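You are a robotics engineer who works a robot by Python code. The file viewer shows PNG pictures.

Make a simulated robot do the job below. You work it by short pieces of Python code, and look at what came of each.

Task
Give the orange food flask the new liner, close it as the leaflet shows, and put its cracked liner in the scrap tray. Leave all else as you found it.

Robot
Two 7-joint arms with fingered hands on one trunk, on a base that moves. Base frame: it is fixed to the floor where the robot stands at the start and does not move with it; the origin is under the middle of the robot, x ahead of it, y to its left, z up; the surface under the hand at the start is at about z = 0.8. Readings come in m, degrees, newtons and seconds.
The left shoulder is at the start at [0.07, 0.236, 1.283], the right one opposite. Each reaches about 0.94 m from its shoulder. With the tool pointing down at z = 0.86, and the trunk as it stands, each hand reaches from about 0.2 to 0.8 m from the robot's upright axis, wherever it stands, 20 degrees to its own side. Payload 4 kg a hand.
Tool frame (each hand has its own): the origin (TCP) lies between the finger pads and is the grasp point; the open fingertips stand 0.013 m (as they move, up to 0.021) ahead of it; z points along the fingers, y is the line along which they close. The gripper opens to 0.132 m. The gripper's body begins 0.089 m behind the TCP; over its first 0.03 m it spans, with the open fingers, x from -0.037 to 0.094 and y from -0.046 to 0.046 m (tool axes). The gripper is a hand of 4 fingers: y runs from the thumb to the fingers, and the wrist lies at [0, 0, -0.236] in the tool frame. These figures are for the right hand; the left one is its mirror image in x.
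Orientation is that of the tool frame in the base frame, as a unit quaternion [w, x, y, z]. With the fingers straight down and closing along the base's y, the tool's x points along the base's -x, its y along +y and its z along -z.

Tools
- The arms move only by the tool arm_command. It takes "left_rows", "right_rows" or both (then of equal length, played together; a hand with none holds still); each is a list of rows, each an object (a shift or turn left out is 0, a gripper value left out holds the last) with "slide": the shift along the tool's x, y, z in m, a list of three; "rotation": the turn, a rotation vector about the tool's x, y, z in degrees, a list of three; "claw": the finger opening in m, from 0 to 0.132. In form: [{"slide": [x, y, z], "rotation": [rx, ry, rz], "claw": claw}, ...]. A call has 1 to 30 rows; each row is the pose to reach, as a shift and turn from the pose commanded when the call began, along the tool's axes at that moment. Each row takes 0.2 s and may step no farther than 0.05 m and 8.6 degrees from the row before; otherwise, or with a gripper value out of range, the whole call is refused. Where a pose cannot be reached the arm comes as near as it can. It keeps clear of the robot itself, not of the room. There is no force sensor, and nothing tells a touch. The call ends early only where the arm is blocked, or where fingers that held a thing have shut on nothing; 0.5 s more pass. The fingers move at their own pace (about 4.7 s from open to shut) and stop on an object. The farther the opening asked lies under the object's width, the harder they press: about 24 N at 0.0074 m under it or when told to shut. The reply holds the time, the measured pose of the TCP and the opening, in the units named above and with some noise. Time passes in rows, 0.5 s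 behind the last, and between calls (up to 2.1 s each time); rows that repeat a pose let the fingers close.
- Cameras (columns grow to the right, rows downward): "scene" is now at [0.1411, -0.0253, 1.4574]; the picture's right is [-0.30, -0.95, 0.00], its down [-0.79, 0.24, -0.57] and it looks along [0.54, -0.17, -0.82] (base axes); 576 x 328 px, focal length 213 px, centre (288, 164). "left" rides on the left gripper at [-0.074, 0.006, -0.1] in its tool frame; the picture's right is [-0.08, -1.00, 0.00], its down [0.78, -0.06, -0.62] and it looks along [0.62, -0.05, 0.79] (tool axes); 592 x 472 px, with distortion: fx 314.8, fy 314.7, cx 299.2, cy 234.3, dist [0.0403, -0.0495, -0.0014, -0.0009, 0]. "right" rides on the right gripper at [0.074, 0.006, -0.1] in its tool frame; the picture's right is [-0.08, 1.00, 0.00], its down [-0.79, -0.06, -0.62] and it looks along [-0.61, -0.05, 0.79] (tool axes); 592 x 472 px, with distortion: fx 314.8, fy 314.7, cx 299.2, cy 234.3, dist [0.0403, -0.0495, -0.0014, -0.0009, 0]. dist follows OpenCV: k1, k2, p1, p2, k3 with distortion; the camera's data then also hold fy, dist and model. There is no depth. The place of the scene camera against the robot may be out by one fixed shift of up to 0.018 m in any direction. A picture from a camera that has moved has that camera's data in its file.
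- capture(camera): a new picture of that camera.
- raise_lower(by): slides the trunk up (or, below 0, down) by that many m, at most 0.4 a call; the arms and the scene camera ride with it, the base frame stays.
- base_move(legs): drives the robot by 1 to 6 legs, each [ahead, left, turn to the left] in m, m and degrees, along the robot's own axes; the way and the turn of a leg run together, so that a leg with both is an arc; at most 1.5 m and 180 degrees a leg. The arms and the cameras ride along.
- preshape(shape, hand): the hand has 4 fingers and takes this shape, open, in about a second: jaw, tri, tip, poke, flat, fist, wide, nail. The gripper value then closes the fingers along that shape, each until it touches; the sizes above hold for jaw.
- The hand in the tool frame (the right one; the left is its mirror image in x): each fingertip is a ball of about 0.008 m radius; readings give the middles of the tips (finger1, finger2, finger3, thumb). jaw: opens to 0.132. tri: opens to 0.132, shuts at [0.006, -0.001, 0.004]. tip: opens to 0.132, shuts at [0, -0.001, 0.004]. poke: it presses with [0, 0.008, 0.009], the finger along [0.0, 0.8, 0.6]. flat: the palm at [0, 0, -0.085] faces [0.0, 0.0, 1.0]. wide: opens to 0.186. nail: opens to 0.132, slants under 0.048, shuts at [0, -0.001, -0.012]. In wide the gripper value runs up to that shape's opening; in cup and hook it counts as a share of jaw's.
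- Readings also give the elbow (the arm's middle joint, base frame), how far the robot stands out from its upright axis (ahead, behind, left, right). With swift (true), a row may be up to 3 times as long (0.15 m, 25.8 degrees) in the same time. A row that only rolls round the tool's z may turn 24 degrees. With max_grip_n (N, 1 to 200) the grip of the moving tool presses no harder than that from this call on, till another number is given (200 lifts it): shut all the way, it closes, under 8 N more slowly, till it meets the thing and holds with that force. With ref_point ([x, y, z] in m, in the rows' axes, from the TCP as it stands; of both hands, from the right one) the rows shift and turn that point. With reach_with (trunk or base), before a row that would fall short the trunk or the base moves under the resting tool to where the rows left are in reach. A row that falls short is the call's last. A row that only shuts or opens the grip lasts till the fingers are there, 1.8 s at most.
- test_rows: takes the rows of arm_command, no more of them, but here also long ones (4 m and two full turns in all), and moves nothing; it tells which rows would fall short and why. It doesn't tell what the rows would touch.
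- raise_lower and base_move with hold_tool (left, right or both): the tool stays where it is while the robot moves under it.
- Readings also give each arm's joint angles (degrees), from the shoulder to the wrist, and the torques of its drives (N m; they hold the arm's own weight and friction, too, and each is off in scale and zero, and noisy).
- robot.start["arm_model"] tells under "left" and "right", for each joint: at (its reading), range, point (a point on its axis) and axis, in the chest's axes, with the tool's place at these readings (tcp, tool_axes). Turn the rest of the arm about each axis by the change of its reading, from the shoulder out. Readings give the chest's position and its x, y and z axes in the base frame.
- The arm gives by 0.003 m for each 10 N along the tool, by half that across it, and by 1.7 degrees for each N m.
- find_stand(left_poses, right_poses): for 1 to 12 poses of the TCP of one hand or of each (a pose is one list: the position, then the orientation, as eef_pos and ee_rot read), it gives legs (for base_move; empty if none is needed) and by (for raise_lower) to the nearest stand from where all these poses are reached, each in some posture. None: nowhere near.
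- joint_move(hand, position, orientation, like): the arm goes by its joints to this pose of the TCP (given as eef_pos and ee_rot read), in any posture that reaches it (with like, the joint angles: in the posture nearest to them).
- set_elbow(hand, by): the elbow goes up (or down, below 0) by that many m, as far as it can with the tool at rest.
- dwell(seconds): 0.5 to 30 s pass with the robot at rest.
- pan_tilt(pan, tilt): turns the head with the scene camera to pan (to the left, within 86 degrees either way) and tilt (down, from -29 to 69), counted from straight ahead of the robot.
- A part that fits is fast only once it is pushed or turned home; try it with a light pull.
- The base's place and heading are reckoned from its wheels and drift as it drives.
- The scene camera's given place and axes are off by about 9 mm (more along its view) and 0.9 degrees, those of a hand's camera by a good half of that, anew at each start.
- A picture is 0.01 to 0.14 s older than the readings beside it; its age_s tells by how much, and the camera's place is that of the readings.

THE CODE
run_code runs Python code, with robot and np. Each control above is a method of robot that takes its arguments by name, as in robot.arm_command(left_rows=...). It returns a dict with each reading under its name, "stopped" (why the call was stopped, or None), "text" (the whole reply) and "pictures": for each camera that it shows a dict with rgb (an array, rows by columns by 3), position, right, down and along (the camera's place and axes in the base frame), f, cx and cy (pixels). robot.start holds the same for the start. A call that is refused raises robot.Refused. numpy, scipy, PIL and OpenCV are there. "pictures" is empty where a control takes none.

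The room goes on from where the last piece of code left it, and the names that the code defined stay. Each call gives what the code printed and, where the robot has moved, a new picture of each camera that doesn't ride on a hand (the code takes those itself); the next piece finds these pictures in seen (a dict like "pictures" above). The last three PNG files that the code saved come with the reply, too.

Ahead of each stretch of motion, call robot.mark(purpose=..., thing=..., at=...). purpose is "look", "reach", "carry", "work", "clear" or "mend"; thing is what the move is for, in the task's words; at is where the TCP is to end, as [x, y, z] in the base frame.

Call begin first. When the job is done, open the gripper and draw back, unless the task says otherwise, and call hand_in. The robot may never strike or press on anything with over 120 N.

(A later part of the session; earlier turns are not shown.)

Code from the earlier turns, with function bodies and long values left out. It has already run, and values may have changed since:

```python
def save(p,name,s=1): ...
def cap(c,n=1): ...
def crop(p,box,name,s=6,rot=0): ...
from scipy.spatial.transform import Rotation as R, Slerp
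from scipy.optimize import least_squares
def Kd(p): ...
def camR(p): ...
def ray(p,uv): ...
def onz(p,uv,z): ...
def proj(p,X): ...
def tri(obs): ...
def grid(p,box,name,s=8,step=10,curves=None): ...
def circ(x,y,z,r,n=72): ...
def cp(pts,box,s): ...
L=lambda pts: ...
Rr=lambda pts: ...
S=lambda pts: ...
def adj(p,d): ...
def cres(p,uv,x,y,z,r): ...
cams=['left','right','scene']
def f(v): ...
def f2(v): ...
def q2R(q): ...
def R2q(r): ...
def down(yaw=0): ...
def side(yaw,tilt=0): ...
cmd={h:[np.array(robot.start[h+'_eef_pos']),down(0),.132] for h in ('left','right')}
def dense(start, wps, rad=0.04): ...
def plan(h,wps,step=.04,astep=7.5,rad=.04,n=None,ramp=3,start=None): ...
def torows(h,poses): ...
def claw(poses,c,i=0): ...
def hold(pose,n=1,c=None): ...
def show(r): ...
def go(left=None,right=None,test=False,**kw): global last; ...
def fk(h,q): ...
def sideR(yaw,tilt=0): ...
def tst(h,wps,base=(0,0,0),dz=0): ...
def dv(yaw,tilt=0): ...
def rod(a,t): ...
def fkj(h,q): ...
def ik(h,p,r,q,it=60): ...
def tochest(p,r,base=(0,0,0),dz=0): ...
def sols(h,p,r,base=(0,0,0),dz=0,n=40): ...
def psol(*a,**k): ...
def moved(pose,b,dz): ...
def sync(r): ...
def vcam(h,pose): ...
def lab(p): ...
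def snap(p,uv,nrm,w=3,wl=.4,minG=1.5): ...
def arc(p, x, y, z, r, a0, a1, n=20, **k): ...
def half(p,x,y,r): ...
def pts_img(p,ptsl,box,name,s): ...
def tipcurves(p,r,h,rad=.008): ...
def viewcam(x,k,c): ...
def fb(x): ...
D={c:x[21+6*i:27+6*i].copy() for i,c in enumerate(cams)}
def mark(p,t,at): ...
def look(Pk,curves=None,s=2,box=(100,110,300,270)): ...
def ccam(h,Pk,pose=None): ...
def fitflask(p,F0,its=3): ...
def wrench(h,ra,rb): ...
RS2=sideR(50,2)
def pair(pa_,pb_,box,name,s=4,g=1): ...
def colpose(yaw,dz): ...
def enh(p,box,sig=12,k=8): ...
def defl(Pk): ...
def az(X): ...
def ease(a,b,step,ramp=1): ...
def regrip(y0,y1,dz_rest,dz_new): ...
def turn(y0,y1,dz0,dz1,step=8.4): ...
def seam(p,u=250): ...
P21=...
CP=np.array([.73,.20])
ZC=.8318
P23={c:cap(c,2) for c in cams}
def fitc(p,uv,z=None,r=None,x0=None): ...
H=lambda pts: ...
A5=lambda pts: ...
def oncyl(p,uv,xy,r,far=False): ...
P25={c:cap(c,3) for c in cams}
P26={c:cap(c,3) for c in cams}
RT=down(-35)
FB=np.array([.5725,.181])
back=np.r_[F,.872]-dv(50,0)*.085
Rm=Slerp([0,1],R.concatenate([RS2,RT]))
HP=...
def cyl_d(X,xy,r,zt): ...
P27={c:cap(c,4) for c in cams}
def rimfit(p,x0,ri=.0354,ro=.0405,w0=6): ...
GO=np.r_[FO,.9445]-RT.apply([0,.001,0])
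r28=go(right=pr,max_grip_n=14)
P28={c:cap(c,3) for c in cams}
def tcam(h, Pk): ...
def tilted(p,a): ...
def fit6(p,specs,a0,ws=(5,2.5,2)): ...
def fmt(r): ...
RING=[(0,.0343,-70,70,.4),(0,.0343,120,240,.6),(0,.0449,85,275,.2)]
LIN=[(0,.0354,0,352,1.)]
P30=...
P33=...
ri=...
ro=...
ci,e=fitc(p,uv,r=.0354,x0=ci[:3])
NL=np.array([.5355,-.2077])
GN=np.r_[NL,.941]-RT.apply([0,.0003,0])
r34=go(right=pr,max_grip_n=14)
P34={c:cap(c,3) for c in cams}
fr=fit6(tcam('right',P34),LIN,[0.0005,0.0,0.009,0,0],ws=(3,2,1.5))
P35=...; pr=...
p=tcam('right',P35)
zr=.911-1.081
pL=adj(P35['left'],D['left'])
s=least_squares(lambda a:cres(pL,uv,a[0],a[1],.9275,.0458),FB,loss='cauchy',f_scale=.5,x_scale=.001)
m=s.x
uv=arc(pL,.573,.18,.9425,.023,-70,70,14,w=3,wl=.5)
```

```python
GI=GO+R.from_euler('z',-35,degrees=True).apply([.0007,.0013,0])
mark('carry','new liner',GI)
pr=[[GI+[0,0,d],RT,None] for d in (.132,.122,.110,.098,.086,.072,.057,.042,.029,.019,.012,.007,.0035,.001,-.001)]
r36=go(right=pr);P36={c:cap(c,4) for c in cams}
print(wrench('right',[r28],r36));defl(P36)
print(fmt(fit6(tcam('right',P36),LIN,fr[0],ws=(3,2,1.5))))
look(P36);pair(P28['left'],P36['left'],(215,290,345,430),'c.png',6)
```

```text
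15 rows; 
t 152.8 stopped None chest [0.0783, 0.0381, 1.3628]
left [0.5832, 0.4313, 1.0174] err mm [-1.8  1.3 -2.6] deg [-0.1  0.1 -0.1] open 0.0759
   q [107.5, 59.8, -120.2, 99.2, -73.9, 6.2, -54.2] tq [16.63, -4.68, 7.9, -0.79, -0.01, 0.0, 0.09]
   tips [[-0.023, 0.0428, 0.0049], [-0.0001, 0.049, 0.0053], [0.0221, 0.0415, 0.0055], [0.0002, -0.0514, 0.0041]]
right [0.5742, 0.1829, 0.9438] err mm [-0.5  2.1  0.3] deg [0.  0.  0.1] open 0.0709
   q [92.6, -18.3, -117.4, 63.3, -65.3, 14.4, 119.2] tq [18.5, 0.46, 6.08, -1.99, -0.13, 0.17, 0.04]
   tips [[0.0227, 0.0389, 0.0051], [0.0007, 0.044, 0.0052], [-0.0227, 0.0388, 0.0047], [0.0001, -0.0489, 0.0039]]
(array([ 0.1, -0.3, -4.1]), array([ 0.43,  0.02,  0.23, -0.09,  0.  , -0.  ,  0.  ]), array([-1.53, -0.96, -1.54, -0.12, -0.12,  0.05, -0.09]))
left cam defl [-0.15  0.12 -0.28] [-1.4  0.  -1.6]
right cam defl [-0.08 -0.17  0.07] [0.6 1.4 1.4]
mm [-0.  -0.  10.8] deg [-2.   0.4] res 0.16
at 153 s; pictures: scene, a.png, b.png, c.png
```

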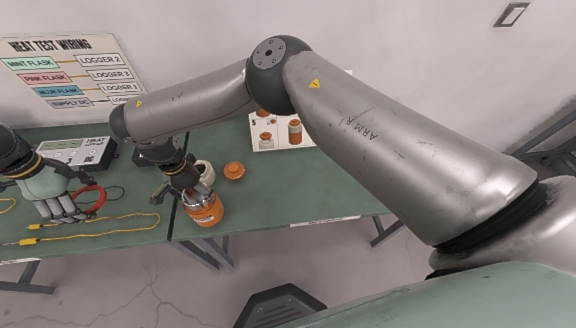

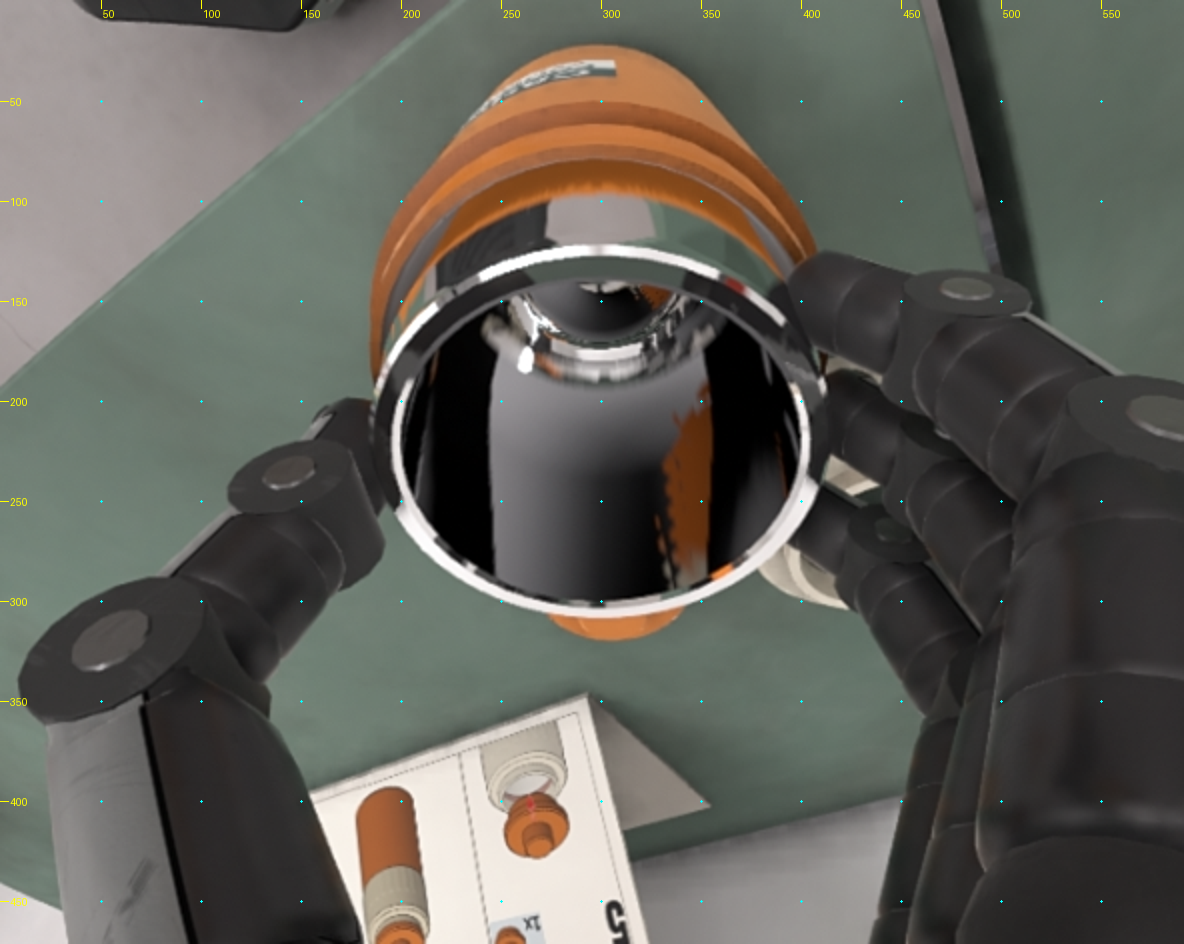

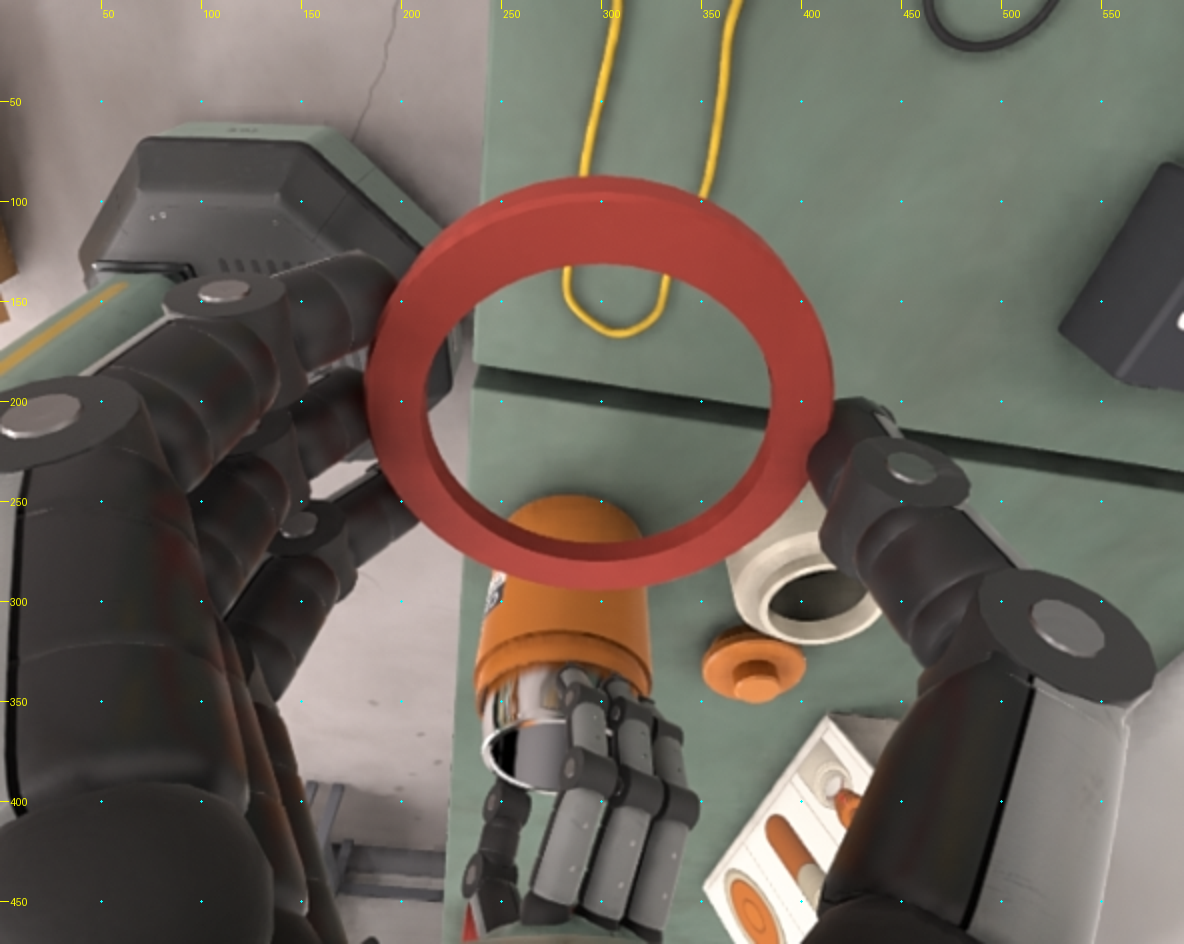

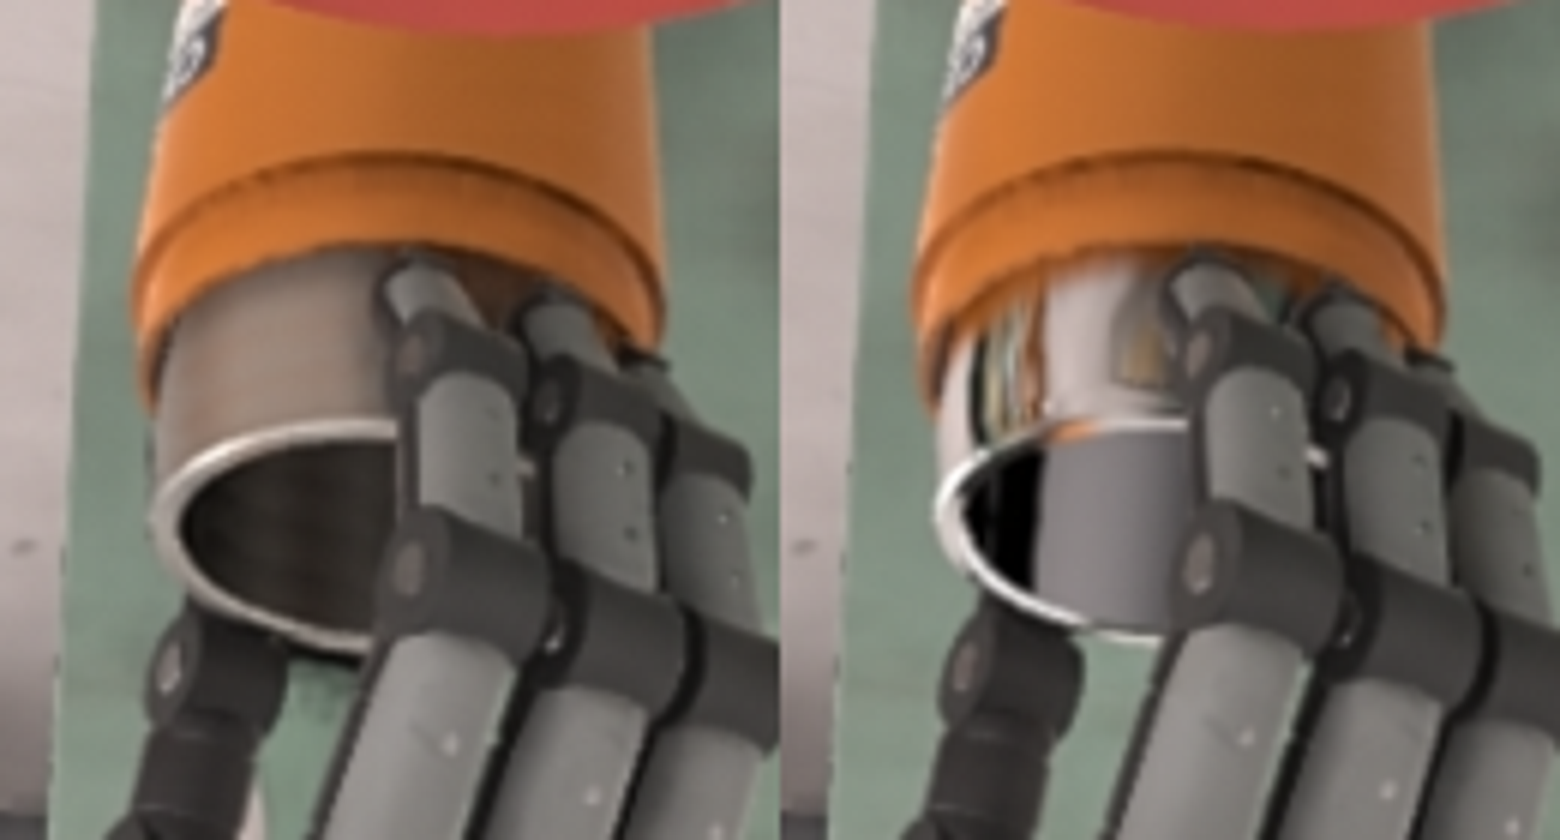

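```python
mark('clear','new liner',back)
pr=[[GI,RT,None]];pr+=hold(pr[-1],1,.114)
r37=go(right=pr,max_grip_n=200);P37={c:cap(c,3) for c in cams}
print(fmt(fit6(tcam('right',P37),LIN,fr[0],ws=(4,2,1.5))))
FB=np.array([.5735,.181]);back=np.r_[FB,.868]-dv(50,0)*.088
pr=plan('right',[((*FB,1.015),RT,.025),((.53,.13,1.035),Rm(.75),.04),((.497,.09,.985),Rm(.4),.04),(back,RS2)],step=.035,astep=8.2,ramp=2)
pr[4][2]=.132
RG2=down(125)
pl=plan('left',[((FB[0],FB[1]+.01,1.025),RG2,.04),((*FB,.985),RG2)],step=.035,ramp=2)
k=len(pr)-len(pl)+3;pl=hold(cmd['left'],k)+pl;print(len(pr),len(pl))
ok=True
for i in range(len(pl)):
    p_=pr[min(i,len(pr)-1)];X=p_[0]+p_[1].apply(HP);l=pl[i];XL=l[0]+l[1].apply(HP*[-1,1,1])
    d_=(cyl_d(X,FB,.045,.955),np.linalg.norm(X[:,None]-XL[None],axis=2).min().round(3));print(i,d_,end='; ');ok&=d_[1]>.08 and d_[0]>.025
t=go(left=pl,right=pr,test=True)
if ok and 'every row' in t['text']:
    mark('carry','red sealing ring',(*FB,.959))
    r38=go(left=pl,right=pr);P38={c:cap(c,4) for c in cams}
    print(fmt(fit6(tcam('left',P38),RING,[0,0,0,0,0])));defl(P38)
    look(P38)
```

```text
2 rows; 
t 155.6 stopped None chest [0.0803, 0.0382, 1.3632]
left [0.5837, 0.4311, 1.0172] err mm [-1.3  1.1 -2.8] deg [-0.1  0.1 -0.1] open 0.0759
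   q [107.6, 59.7, -120.2, 99.2, -73.9, 6.2, -54.2] tq [16.84, -4.54, 8.03, -0.72, -0.15, 0.06, 0.2]
   tips [[-0.023, 0.0428, 0.0049], [-0.0001, 0.049, 0.0053], [0.0221, 0.0415, 0.0055], [0.0002, -0.0514, 0.0041]]
right [0.574, 0.1817, 0.9443] err mm [-0.7  0.9 -0.2] deg [0.  0.  0.2] open 0.1147
   q [92.7, -17.9, -117.3, 63.9, -65.3, 14.1, 119.3] tq [20.07, 1.55, 7.76, -1.41, -0.02, 0.07, 0.09]
   tips [[0.023, 0.0653, 0.0059], [-0.0004, 0.0649, 0.0063], [-0.0234, 0.0629, 0.0063], [0.0005, -0.0673, 0.0043]]
mm [-0.5  0.5  9.6] deg [-1.  -1.8] res 0.32
19 22
0 (np.float64(0.031), np.float64(0.18)); 1 (np.float64(0.037), np.float64(0.178)); 2 (np.float64(0.058), np.float64(0.176)); 3 (np.float64(0.066), np.float64(0.187)); 4 (np.float64(0.074), np.float64(0.201)); 5 (np.float64(0.078), np.float64(0.216)); 6 (np.float64(0.077), np.float64(0.231)); 7 (np.float64(0.074), np.float64(0.246)); 8 (np.float64(0.069), np.float64(0.262)); 9 (np.float64(0.064), np.float64(0.278)); 10 (np.float64(0.061), np.float64(0.293)); 11 (np.float64(0.06), np.float64(0.305)); 12 (np.float64(0.06), np.float64(0.303)); 13 (np.float64(0.053), np.float64(0.272)); 14 (np.float64(0.051), np.float64(0.231)); 15 (np.float64(0.056), np.float64(0.197)); 16 (np.float64(0.061), np.float64(0.175)); 17 (np.float64(0.064), np.float64(0.164)); 18 (np.float64(0.066), np.float64(0.156)); 19 (np.float64(0.066), np.float64(0.13)); 20 (np.float64(0.066), np.float64(0.115)); 21 (np.float64(0.066), np.float64(0.11)); 22 every row is in reach
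left fingertips at the last pose, as now bent (base frame): [[0.525, 0.175, 0.979], [0.534, 0.153, 0.979], [0.553, 0.138, 0.979], [0.616, 0.211, 0.981]]
right fingertips at the last pose, as now bent (base frame): [[0.57, 0.077, 0.89], [0.57, 0.077, 0.867], [0.569, 0.077, 0.844], [0.467, 0.16, 0.867]]
22 rows; 
t 161.0 stopped None chest [0.0786, 0.035, 1.3625]
left [0.5754, 0.1816, 0.9848] err mm [ 1.9  0.6 -0.2] deg [-0.  -0.  -0.2] open 0.0759
   q [100.9, 29.5, -116.8, 104.7, -66.9, 3.8, 18.5] tq [21.09, -0.51, 7.7, -0.39, -0.13, 0.03, 0.19]
   tips [[-0.023, 0.0428, 0.0049], [-0.0001, 0.049, 0.0053], [0.0221, 0.0415, 0.0055], [0.0002, -0.0514, 0.0041]]
right [0.5171, 0.1136, 0.867] err mm [ 0.2  0.  -1. ] deg [-0.  -0.2  0. ] open 0.1319
   q [22.6, 28.1, -96.2, 85.1, 42.6, 10.3, 127.6] tq [7.61, 1.73, 4.14, 5.31, 2.01, 0.96, 0.0]
   tips [[0.0234, 0.0742, 0.0059], [-0.0005, 0.0735, 0.0043], [-0.0225, 0.0742, 0.0062], [-0.0005, -0.0758, 0.0042]]
mm [-0.4 -1.6 -1.4] deg [0.5 0.3] res 0.29
left cam defl [-0.22  0.02 -0.26] [2.6 0.7 0.7]
right cam defl [-0.05 -0.17 -0.06] [-0.5  0.4 -1.7]
at 161 s; pictures: scene, a.png, b.png, c.png
```

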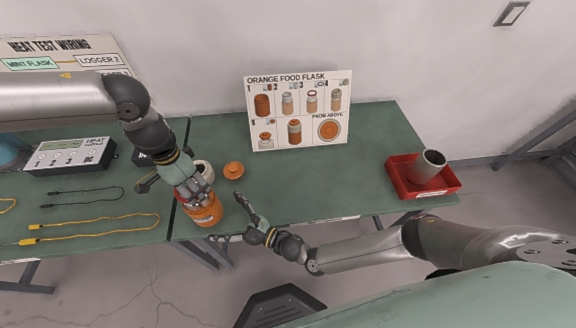

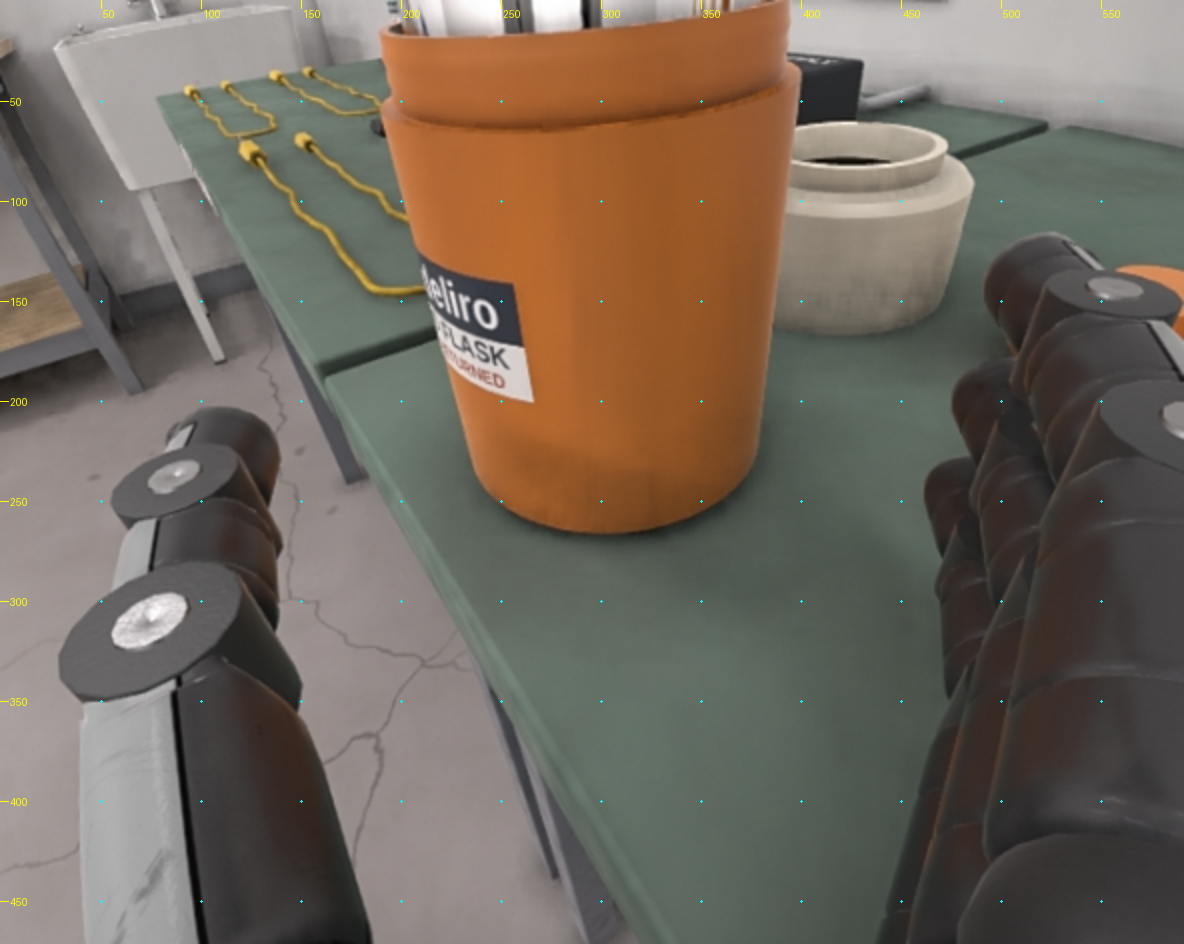

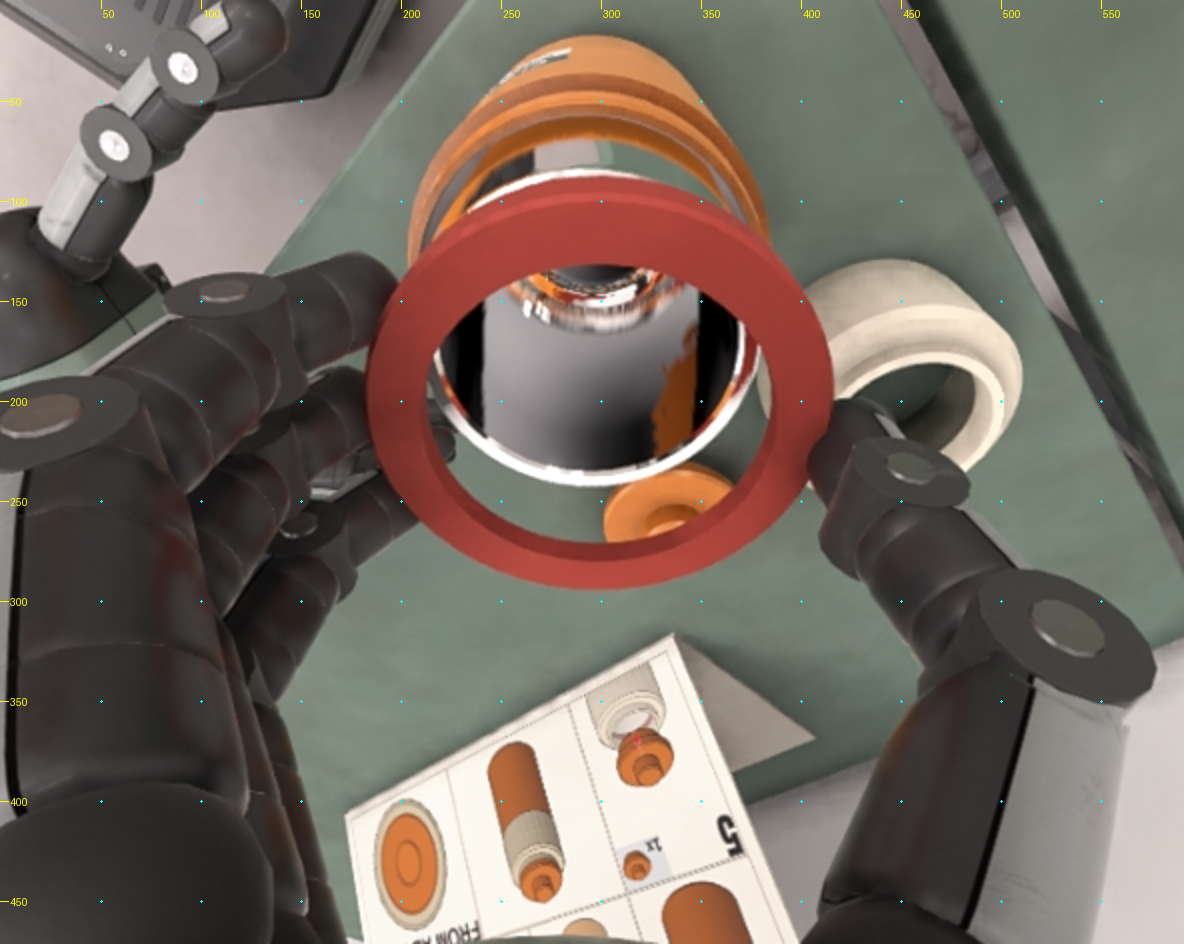

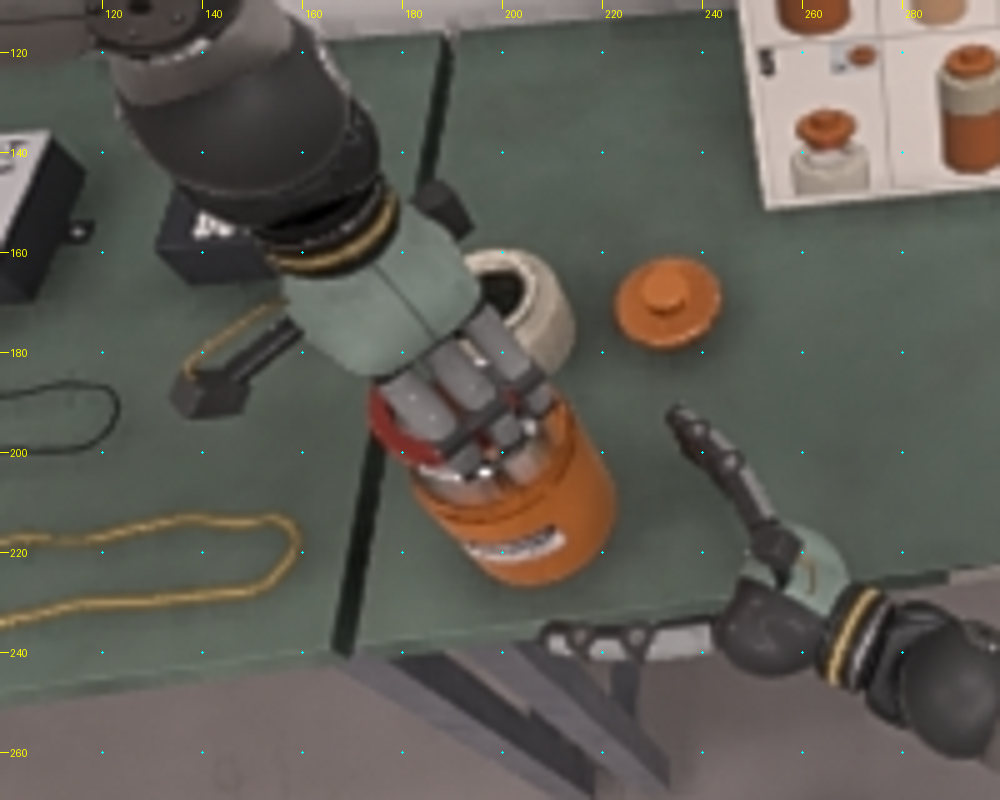

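```python
for nm,Pk,z0_ in (('old',P26,-.027),('new',P38,-.033)):
    p=tcam('left',Pk);c=np.array([0,-.001,z0_,.0405])
    for w in (3,2,1.5):
        uv=arc(p,*c,110,250,24,w=w,wl=1)
        if nm=='new':uv=np.r_[uv,arc(p,c[0],c[1],c[2],.0405,-35,35,12,w=w,wl=1)]
        c,e=fitc(p,uv,r=.0405,x0=c[:3])
    print(nm,c,e,len(uv),'ring',fmt(fit6(p,RING,[0,0,0,0,0])))
    zs=z0_-.042;s_=arc(p,0,0,zs,.0512,-75,75,24,w=3,wl=1);print('  shoulder',fitc(p,s_,r=.0512,x0=[0,0,zs]),fitc(p,s_,z=zs,x0=[0,0,.05]))
    pts_img(p,[uv,s_],(190,10,410,270),nm+'.png',4)
```

```text
old [-0.0008  0.0023 -0.0267  0.0405] 0.15 23 ring mm [-0.4 -1.7 -1.2] deg [ 0.6 -0.4] res 0.51
  shoulder (array([-0.0006,  0.0013, -0.0726,  0.0512]), np.float64(0.86)) (array([ 0.0009,  0.0013, -0.069 ,  0.0501]), np.float64(0.86))
new [-0.0016  0.001  -0.0362  0.0405] 0.15 34 ring mm [-0.4 -1.6 -1.4] deg [0.5 0.3] res 0.29
  shoulder (array([ 0.0009,  0.0016, -0.0751,  0.0512]), np.float64(0.16)) (array([ 0.0009,  0.0016, -0.075 ,  0.0512]), np.float64(0.16))
at 161 s; pictures: old.png, new.png
```

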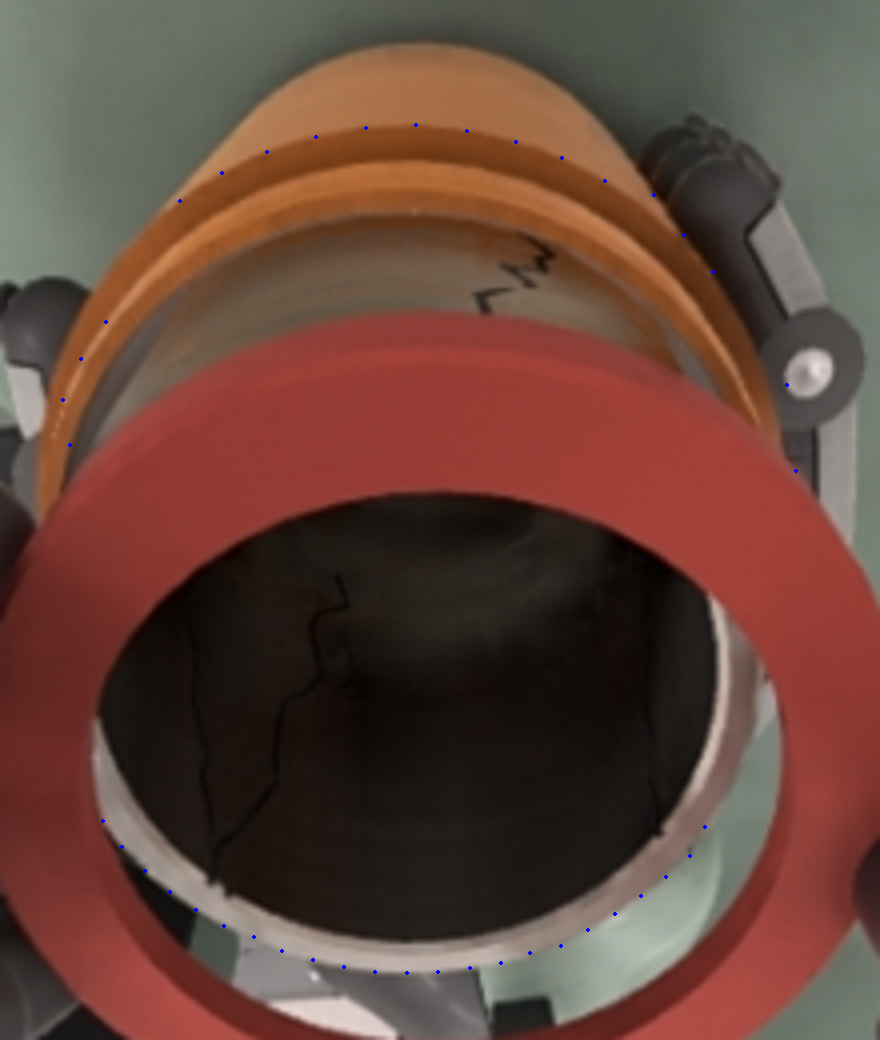

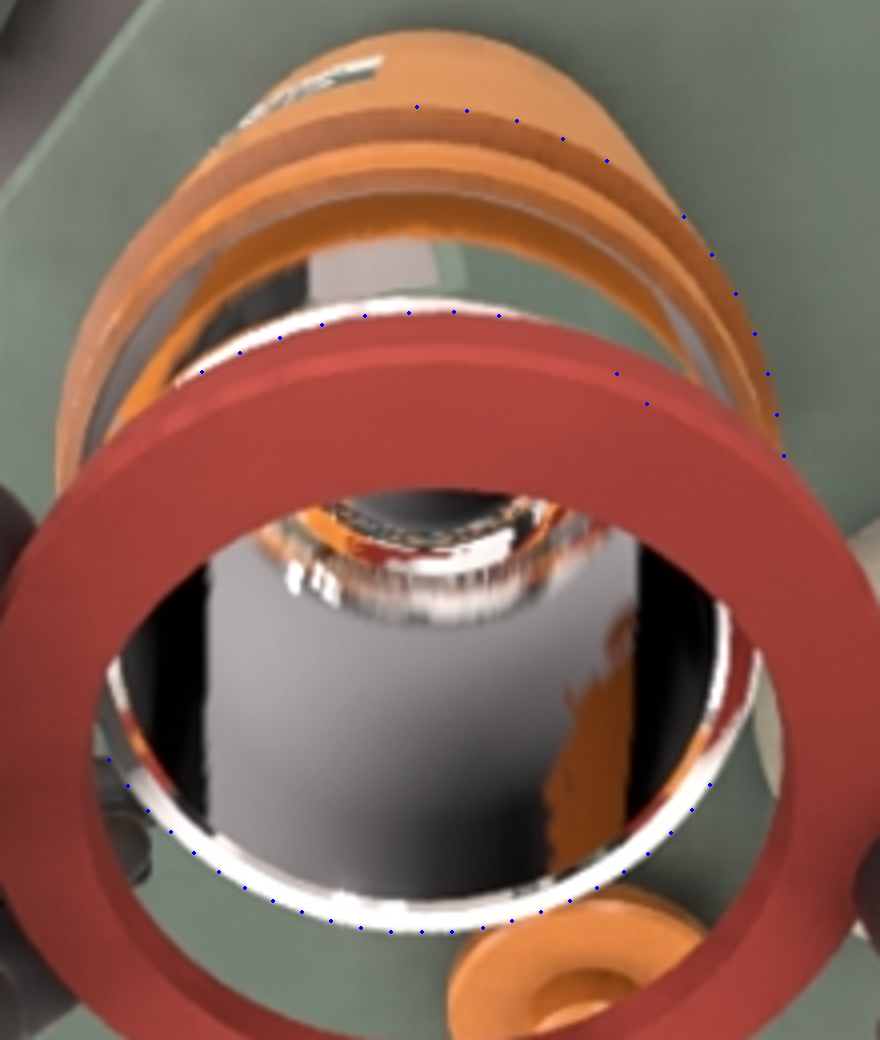

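```python
p=tcam('left',P38)
uv=np.r_[arc(p,-.001,.001,-.035,.0405,110,250,24,w=2,wl=1),cp([(410,296),(365,299),(320,307),(240,338),(190,370),(460,299),(763,660)],(190,10),4)]
c,e=fitc(p,uv,r=.0405,x0=[0,0,-.033]);print(c,e)
d=np.array([c[0]+.0004,c[1]+.0016,0]);print(d)
assert np.linalg.norm(d)<.005
GR2=np.r_[FB,.9587]+R.from_euler('z',125,degrees=True).apply(d)
mark('carry','red sealing ring',GR2)
r39=go(left=[[GR2+[0,0,dz_],RG2,None] for dz_ in (.021,.014,.009,.0055,.003,.001,-.0005)]);P39={c:cap(c,4) for c in cams}
print(wrench('left',[r38],r39));print(fmt(fit6(tcam('left',P39),RING,[0,0,0,0,0])));defl(P39)
look(P39);pair(P25['left'],P39['left'],(170,10,430,310),'a.png',3.5)
```

```text
[ 0.0004  0.0011 -0.0341  0.0405] 0.11
[0.0008 0.0027 0.    ]
7 rows; 
t 162.9 stopped None chest [0.0783, 0.0348, 1.3626]
left [0.5716, 0.1799, 0.959] err mm [ 0.8 -0.2  0.8] deg [ 0.1 -0.3 -0.2] open 0.0757
   q [97.8, 28.8, -117.7, 103.8, -65.1, 0.7, 18.3] tq [17.78, -2.18, 5.95, 1.0, -0.12, 0.5, 0.17]
   tips [[-0.023, 0.0428, 0.0049], [-0.0001, 0.049, 0.0053], [0.0221, 0.0415, 0.0055], [0.0002, -0.0514, 0.0041]]
right [0.5166, 0.1133, 0.8669] err mm [-0.3 -0.3 -1.1] deg [-0.1 -0.2  0.1] open 0.1319
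   q [22.6, 28.1, -96.2, 85.1, 42.6, 10.3, 127.6] tq [8.15, 0.34, 5.22, 5.64, 1.74, 1.01, 0.11]
   tips [[0.0234, 0.0742, 0.0059], [-0.0005, 0.0735, 0.0043], [-0.0225, 0.0742, 0.0062], [-0.0005, -0.0758, 0.0042]]
(array([-2.2, -0.9, -6. ]), array([ 0.43,  0.01,  0.28, -0.02,  0.  , -0.  ,  0.  ]), array([-3.31, -1.67, -1.75,  1.39,  0.01,  0.47, -0.02]))
mm [-0.4 -1.9 -0.9] deg [ 0.2 -0. ] res 0.36
left cam defl [-0.02 -0.25 -0.23] [-0.3 -1.   1.4]
right cam defl [-0.06 -0.16 -0.05] [-1.   0.1 -1.8]
at 163 s; pictures: scene, b.png, c.png, a.png
```

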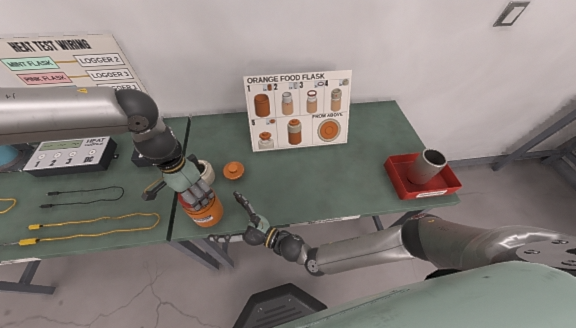

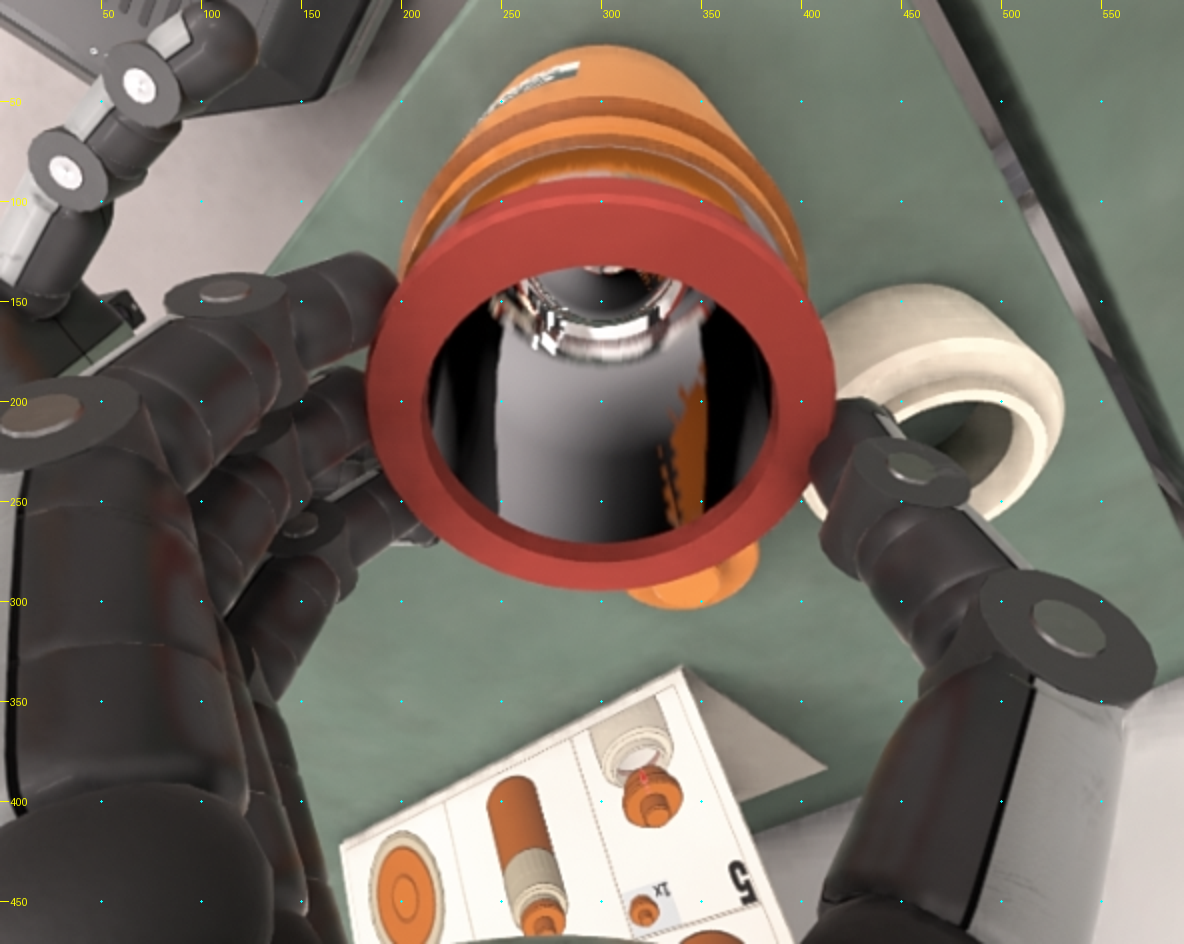

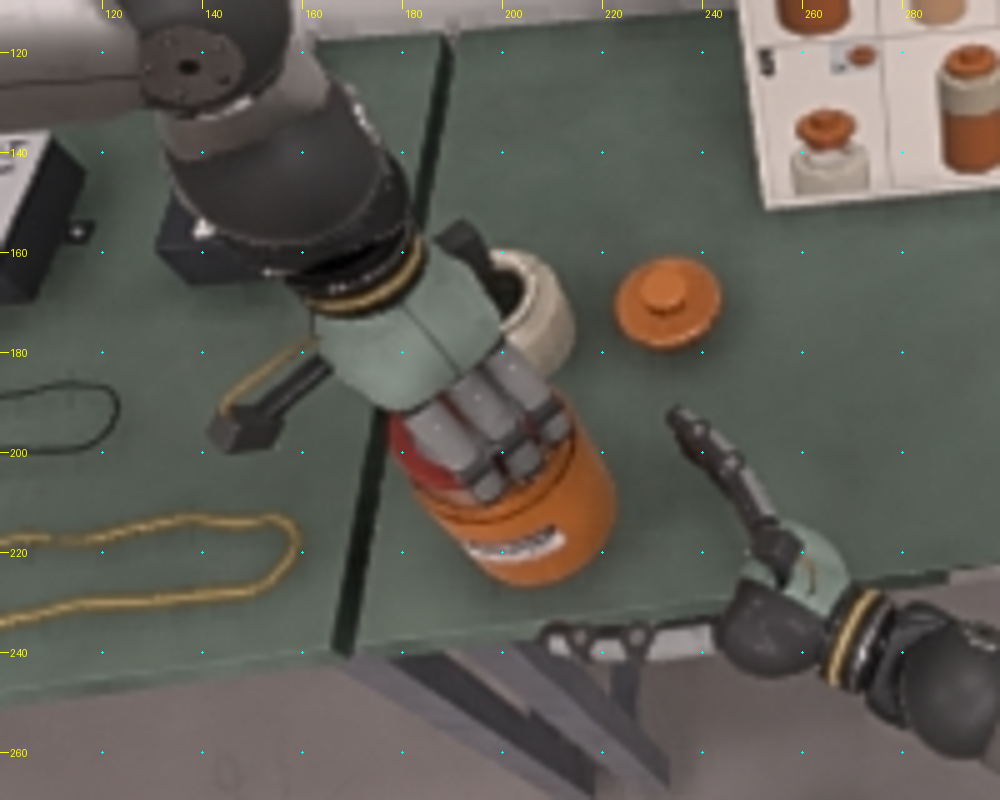

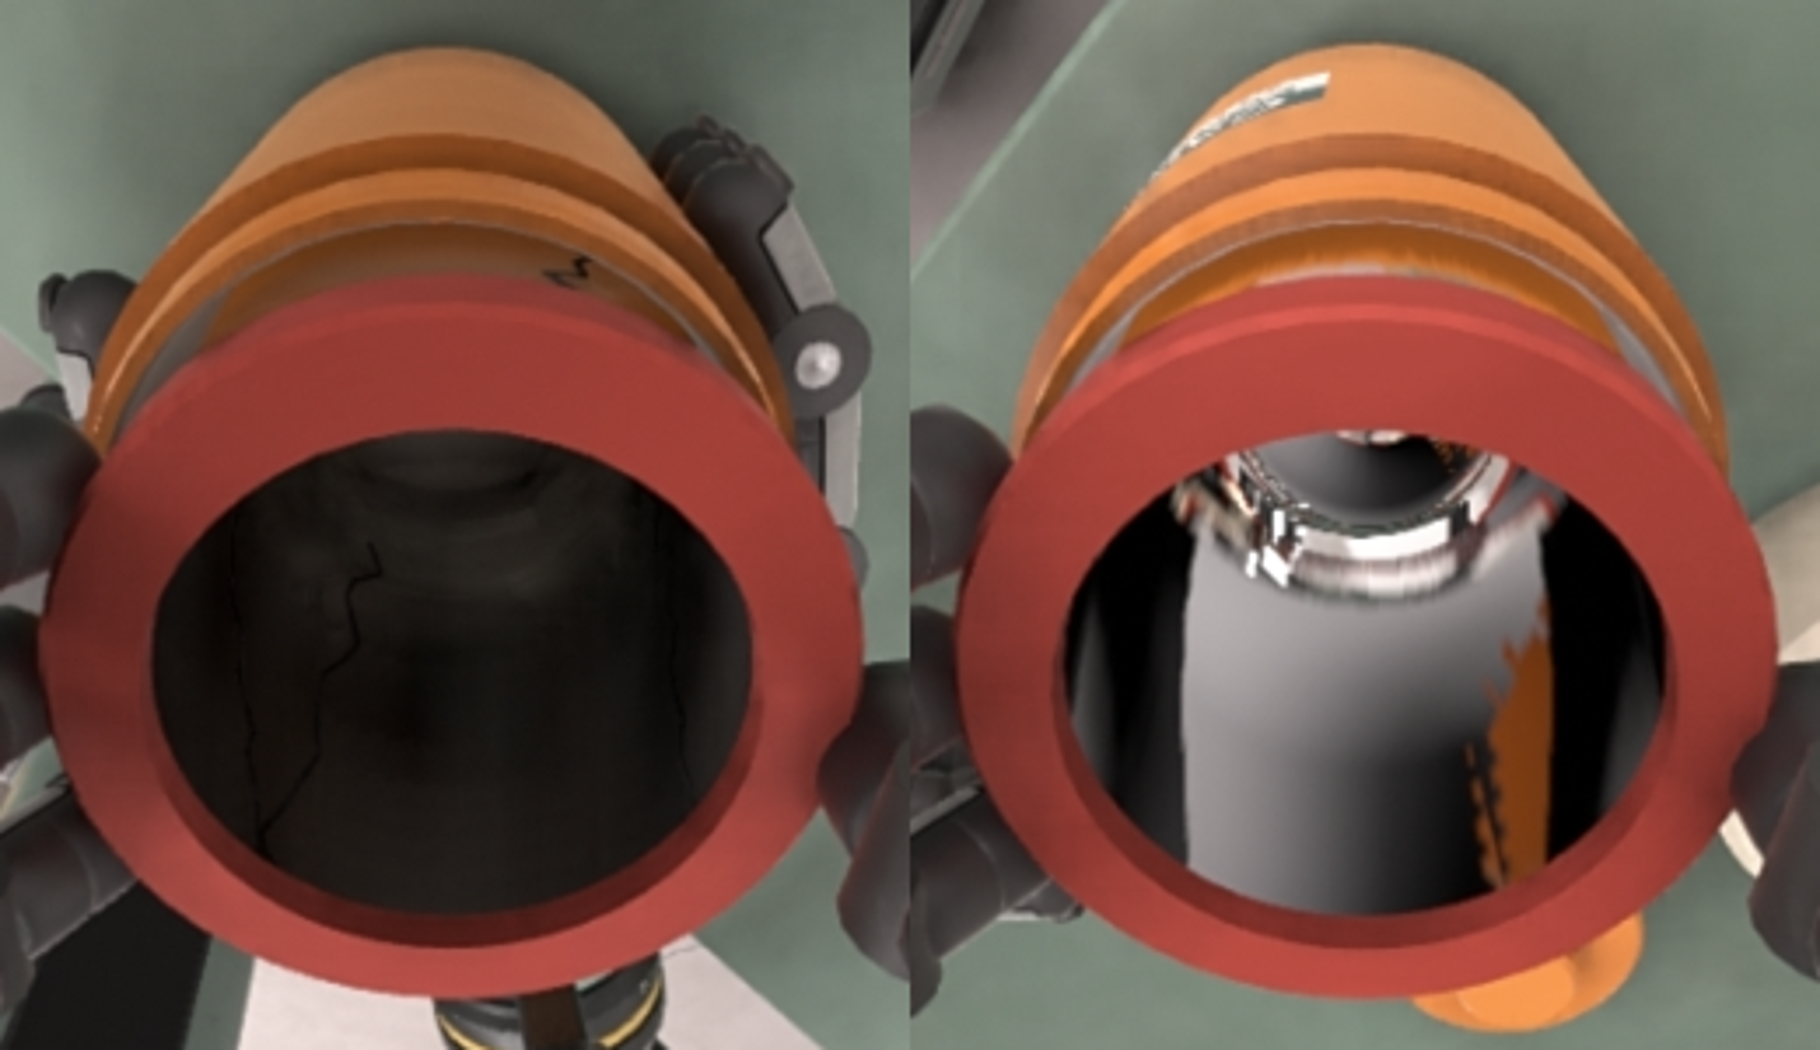

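```python
mark('clear','red sealing ring',GR2+[0,0,.06])
pl=[[GR2+[0,0,.0005],RG2,None]];pl+=hold(pl[-1],1,.122)
r40=go(left=pl,max_grip_n=200);P40={c:cap(c,3) for c in cams}
fr=fit6(tcam('left',P40),RING,[0,-.0015,-.001,0,0]);print(fmt(fr))
RC2=down(235)
pl=plan('left',[(GR2+[0,0,.06],down(140),.025),((.70,.197,1.02),down(200),.05),((*CP,.96),down(228),.02),((*CP,.895),RC2)],step=.04,astep=8.3,ramp=1);pl[2][2]=.128
print([cyl_d(l[0]+l[1].apply(HP*[-1,1,1]),FB,.052,.96) for l in pl])
t=go(left=pl,test=True)
if np.abs(np.degrees(fr[0][3:])).max()<2 and 'every row' in t['text']:
    mark('reach','collar of the flask',(*CP,ZC))
    r41=go(left=pl);P41={c:cap(c,4) for c in cams}
    COL=[(0,.0334,-70,70,1.),(-.0148,.0517,75,285,.6)]
    print(fmt(fit6(tcam('left',P41),COL,[0,0,-.031,0,0])),fmt(fit6(tcam('left',P23),COL,[0,0,.032,0,0])),fmt(fit6(tcam('left',P21),COL,[0,0,.032,0,0])))
    look(P41)
save(P40['left'],'a.png',2)
```

```text
2 rows; 
t 164.9 stopped None chest [0.0785, 0.0349, 1.3625]
left [0.5708, 0.1799, 0.9576] err mm [-0.  -0.2 -1.6] deg [ 0.  -0.2 -0.2] open 0.122
   q [97.7, 28.8, -117.7, 103.7, -65.1, 0.8, 18.2] tq [20.94, -1.3, 7.75, -0.13, -0.14, 0.03, 0.15]
   tips [[-0.0227, 0.0695, 0.0051], [-0.0002, 0.0686, 0.0053], [0.0231, 0.0695, 0.0055], [0.0004, -0.0708, 0.0032]]
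right [0.5167, 0.1134, 0.8669] err mm [-0.2 -0.2 -1.1] deg [-0.1 -0.1 -0.1] open 0.1319
   q [22.6, 28.1, -96.2, 85.1, 42.6, 10.3, 127.5] tq [7.37, 1.03, 4.77, 5.22, 1.81, 1.0, 0.02]
   tips [[0.0234, 0.0742, 0.0059], [-0.0005, 0.0735, 0.0043], [-0.0225, 0.0742, 0.0062], [-0.0005, -0.0758, 0.0042]]
mm [-1.  -1.9  0.1] deg [ 0.2 -0.1] res 0.29
[np.float64(0.024), np.float64(0.047), np.float64(0.055), np.float64(0.055), np.float64(0.054), np.float64(0.055), np.float64(0.06), np.float64(0.069), np.float64(0.081), np.float64(0.088), np.float64(0.086), np.float64(0.08), np.float64(0.073), np.float64(0.068), np.float64(0.064), np.float64(0.061)]
16 every row is in reach
left fingertips at the last pose, as now bent (base frame): [[0.774, 0.142, 0.89], [0.787, 0.16, 0.89], [0.8, 0.179, 0.89], [0.672, 0.241, 0.892]]
16 rows; 
t 169.3 stopped None chest [0.079, 0.0347, 1.3627]
left [0.7301, 0.1993, 0.8967] err mm [ 0.1 -0.7  1.7] deg [ 0.1 -0.1 -0.2] open 0.1282
   q [83.8, 12.3, -113.4, 49.5, -66.8, 10.5, 95.5] tq [25.73, -1.0, 5.59, -0.96, -0.05, -0.02, 0.19]
   tips [[-0.0233, 0.0722, 0.0042], [0.0001, 0.0714, 0.0051], [0.024, 0.0714, 0.0056], [0.0002, -0.074, 0.0019]]
right [0.5166, 0.1133, 0.8669] err mm [-0.3 -0.3 -1.1] deg [-0.1 -0.2  0.1] open 0.1319
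   q [22.6, 28.1, -96.2, 85.1, 42.6, 10.3, 127.5] tq [8.12, 1.35, 4.6, 5.17, 1.8, 1.02, 0.04]
   tips [[0.0234, 0.0742, 0.0059], [-0.0005, 0.0735, 0.0043], [-0.0225, 0.0742, 0.0062], [-0.0005, -0.0758, 0.0042]]
mm [ -0.8  -0.1 -32.3] deg [-0.2 -0. ] res 0.08 mm [ 0.3  0.9 32.4] deg [0.  1.2] res 0.26 mm [-0.1  1.3 32.5] deg [-0.6  1.1] res 0.22
at 169 s; pictures: scene, b.png, c.png, a.png
```

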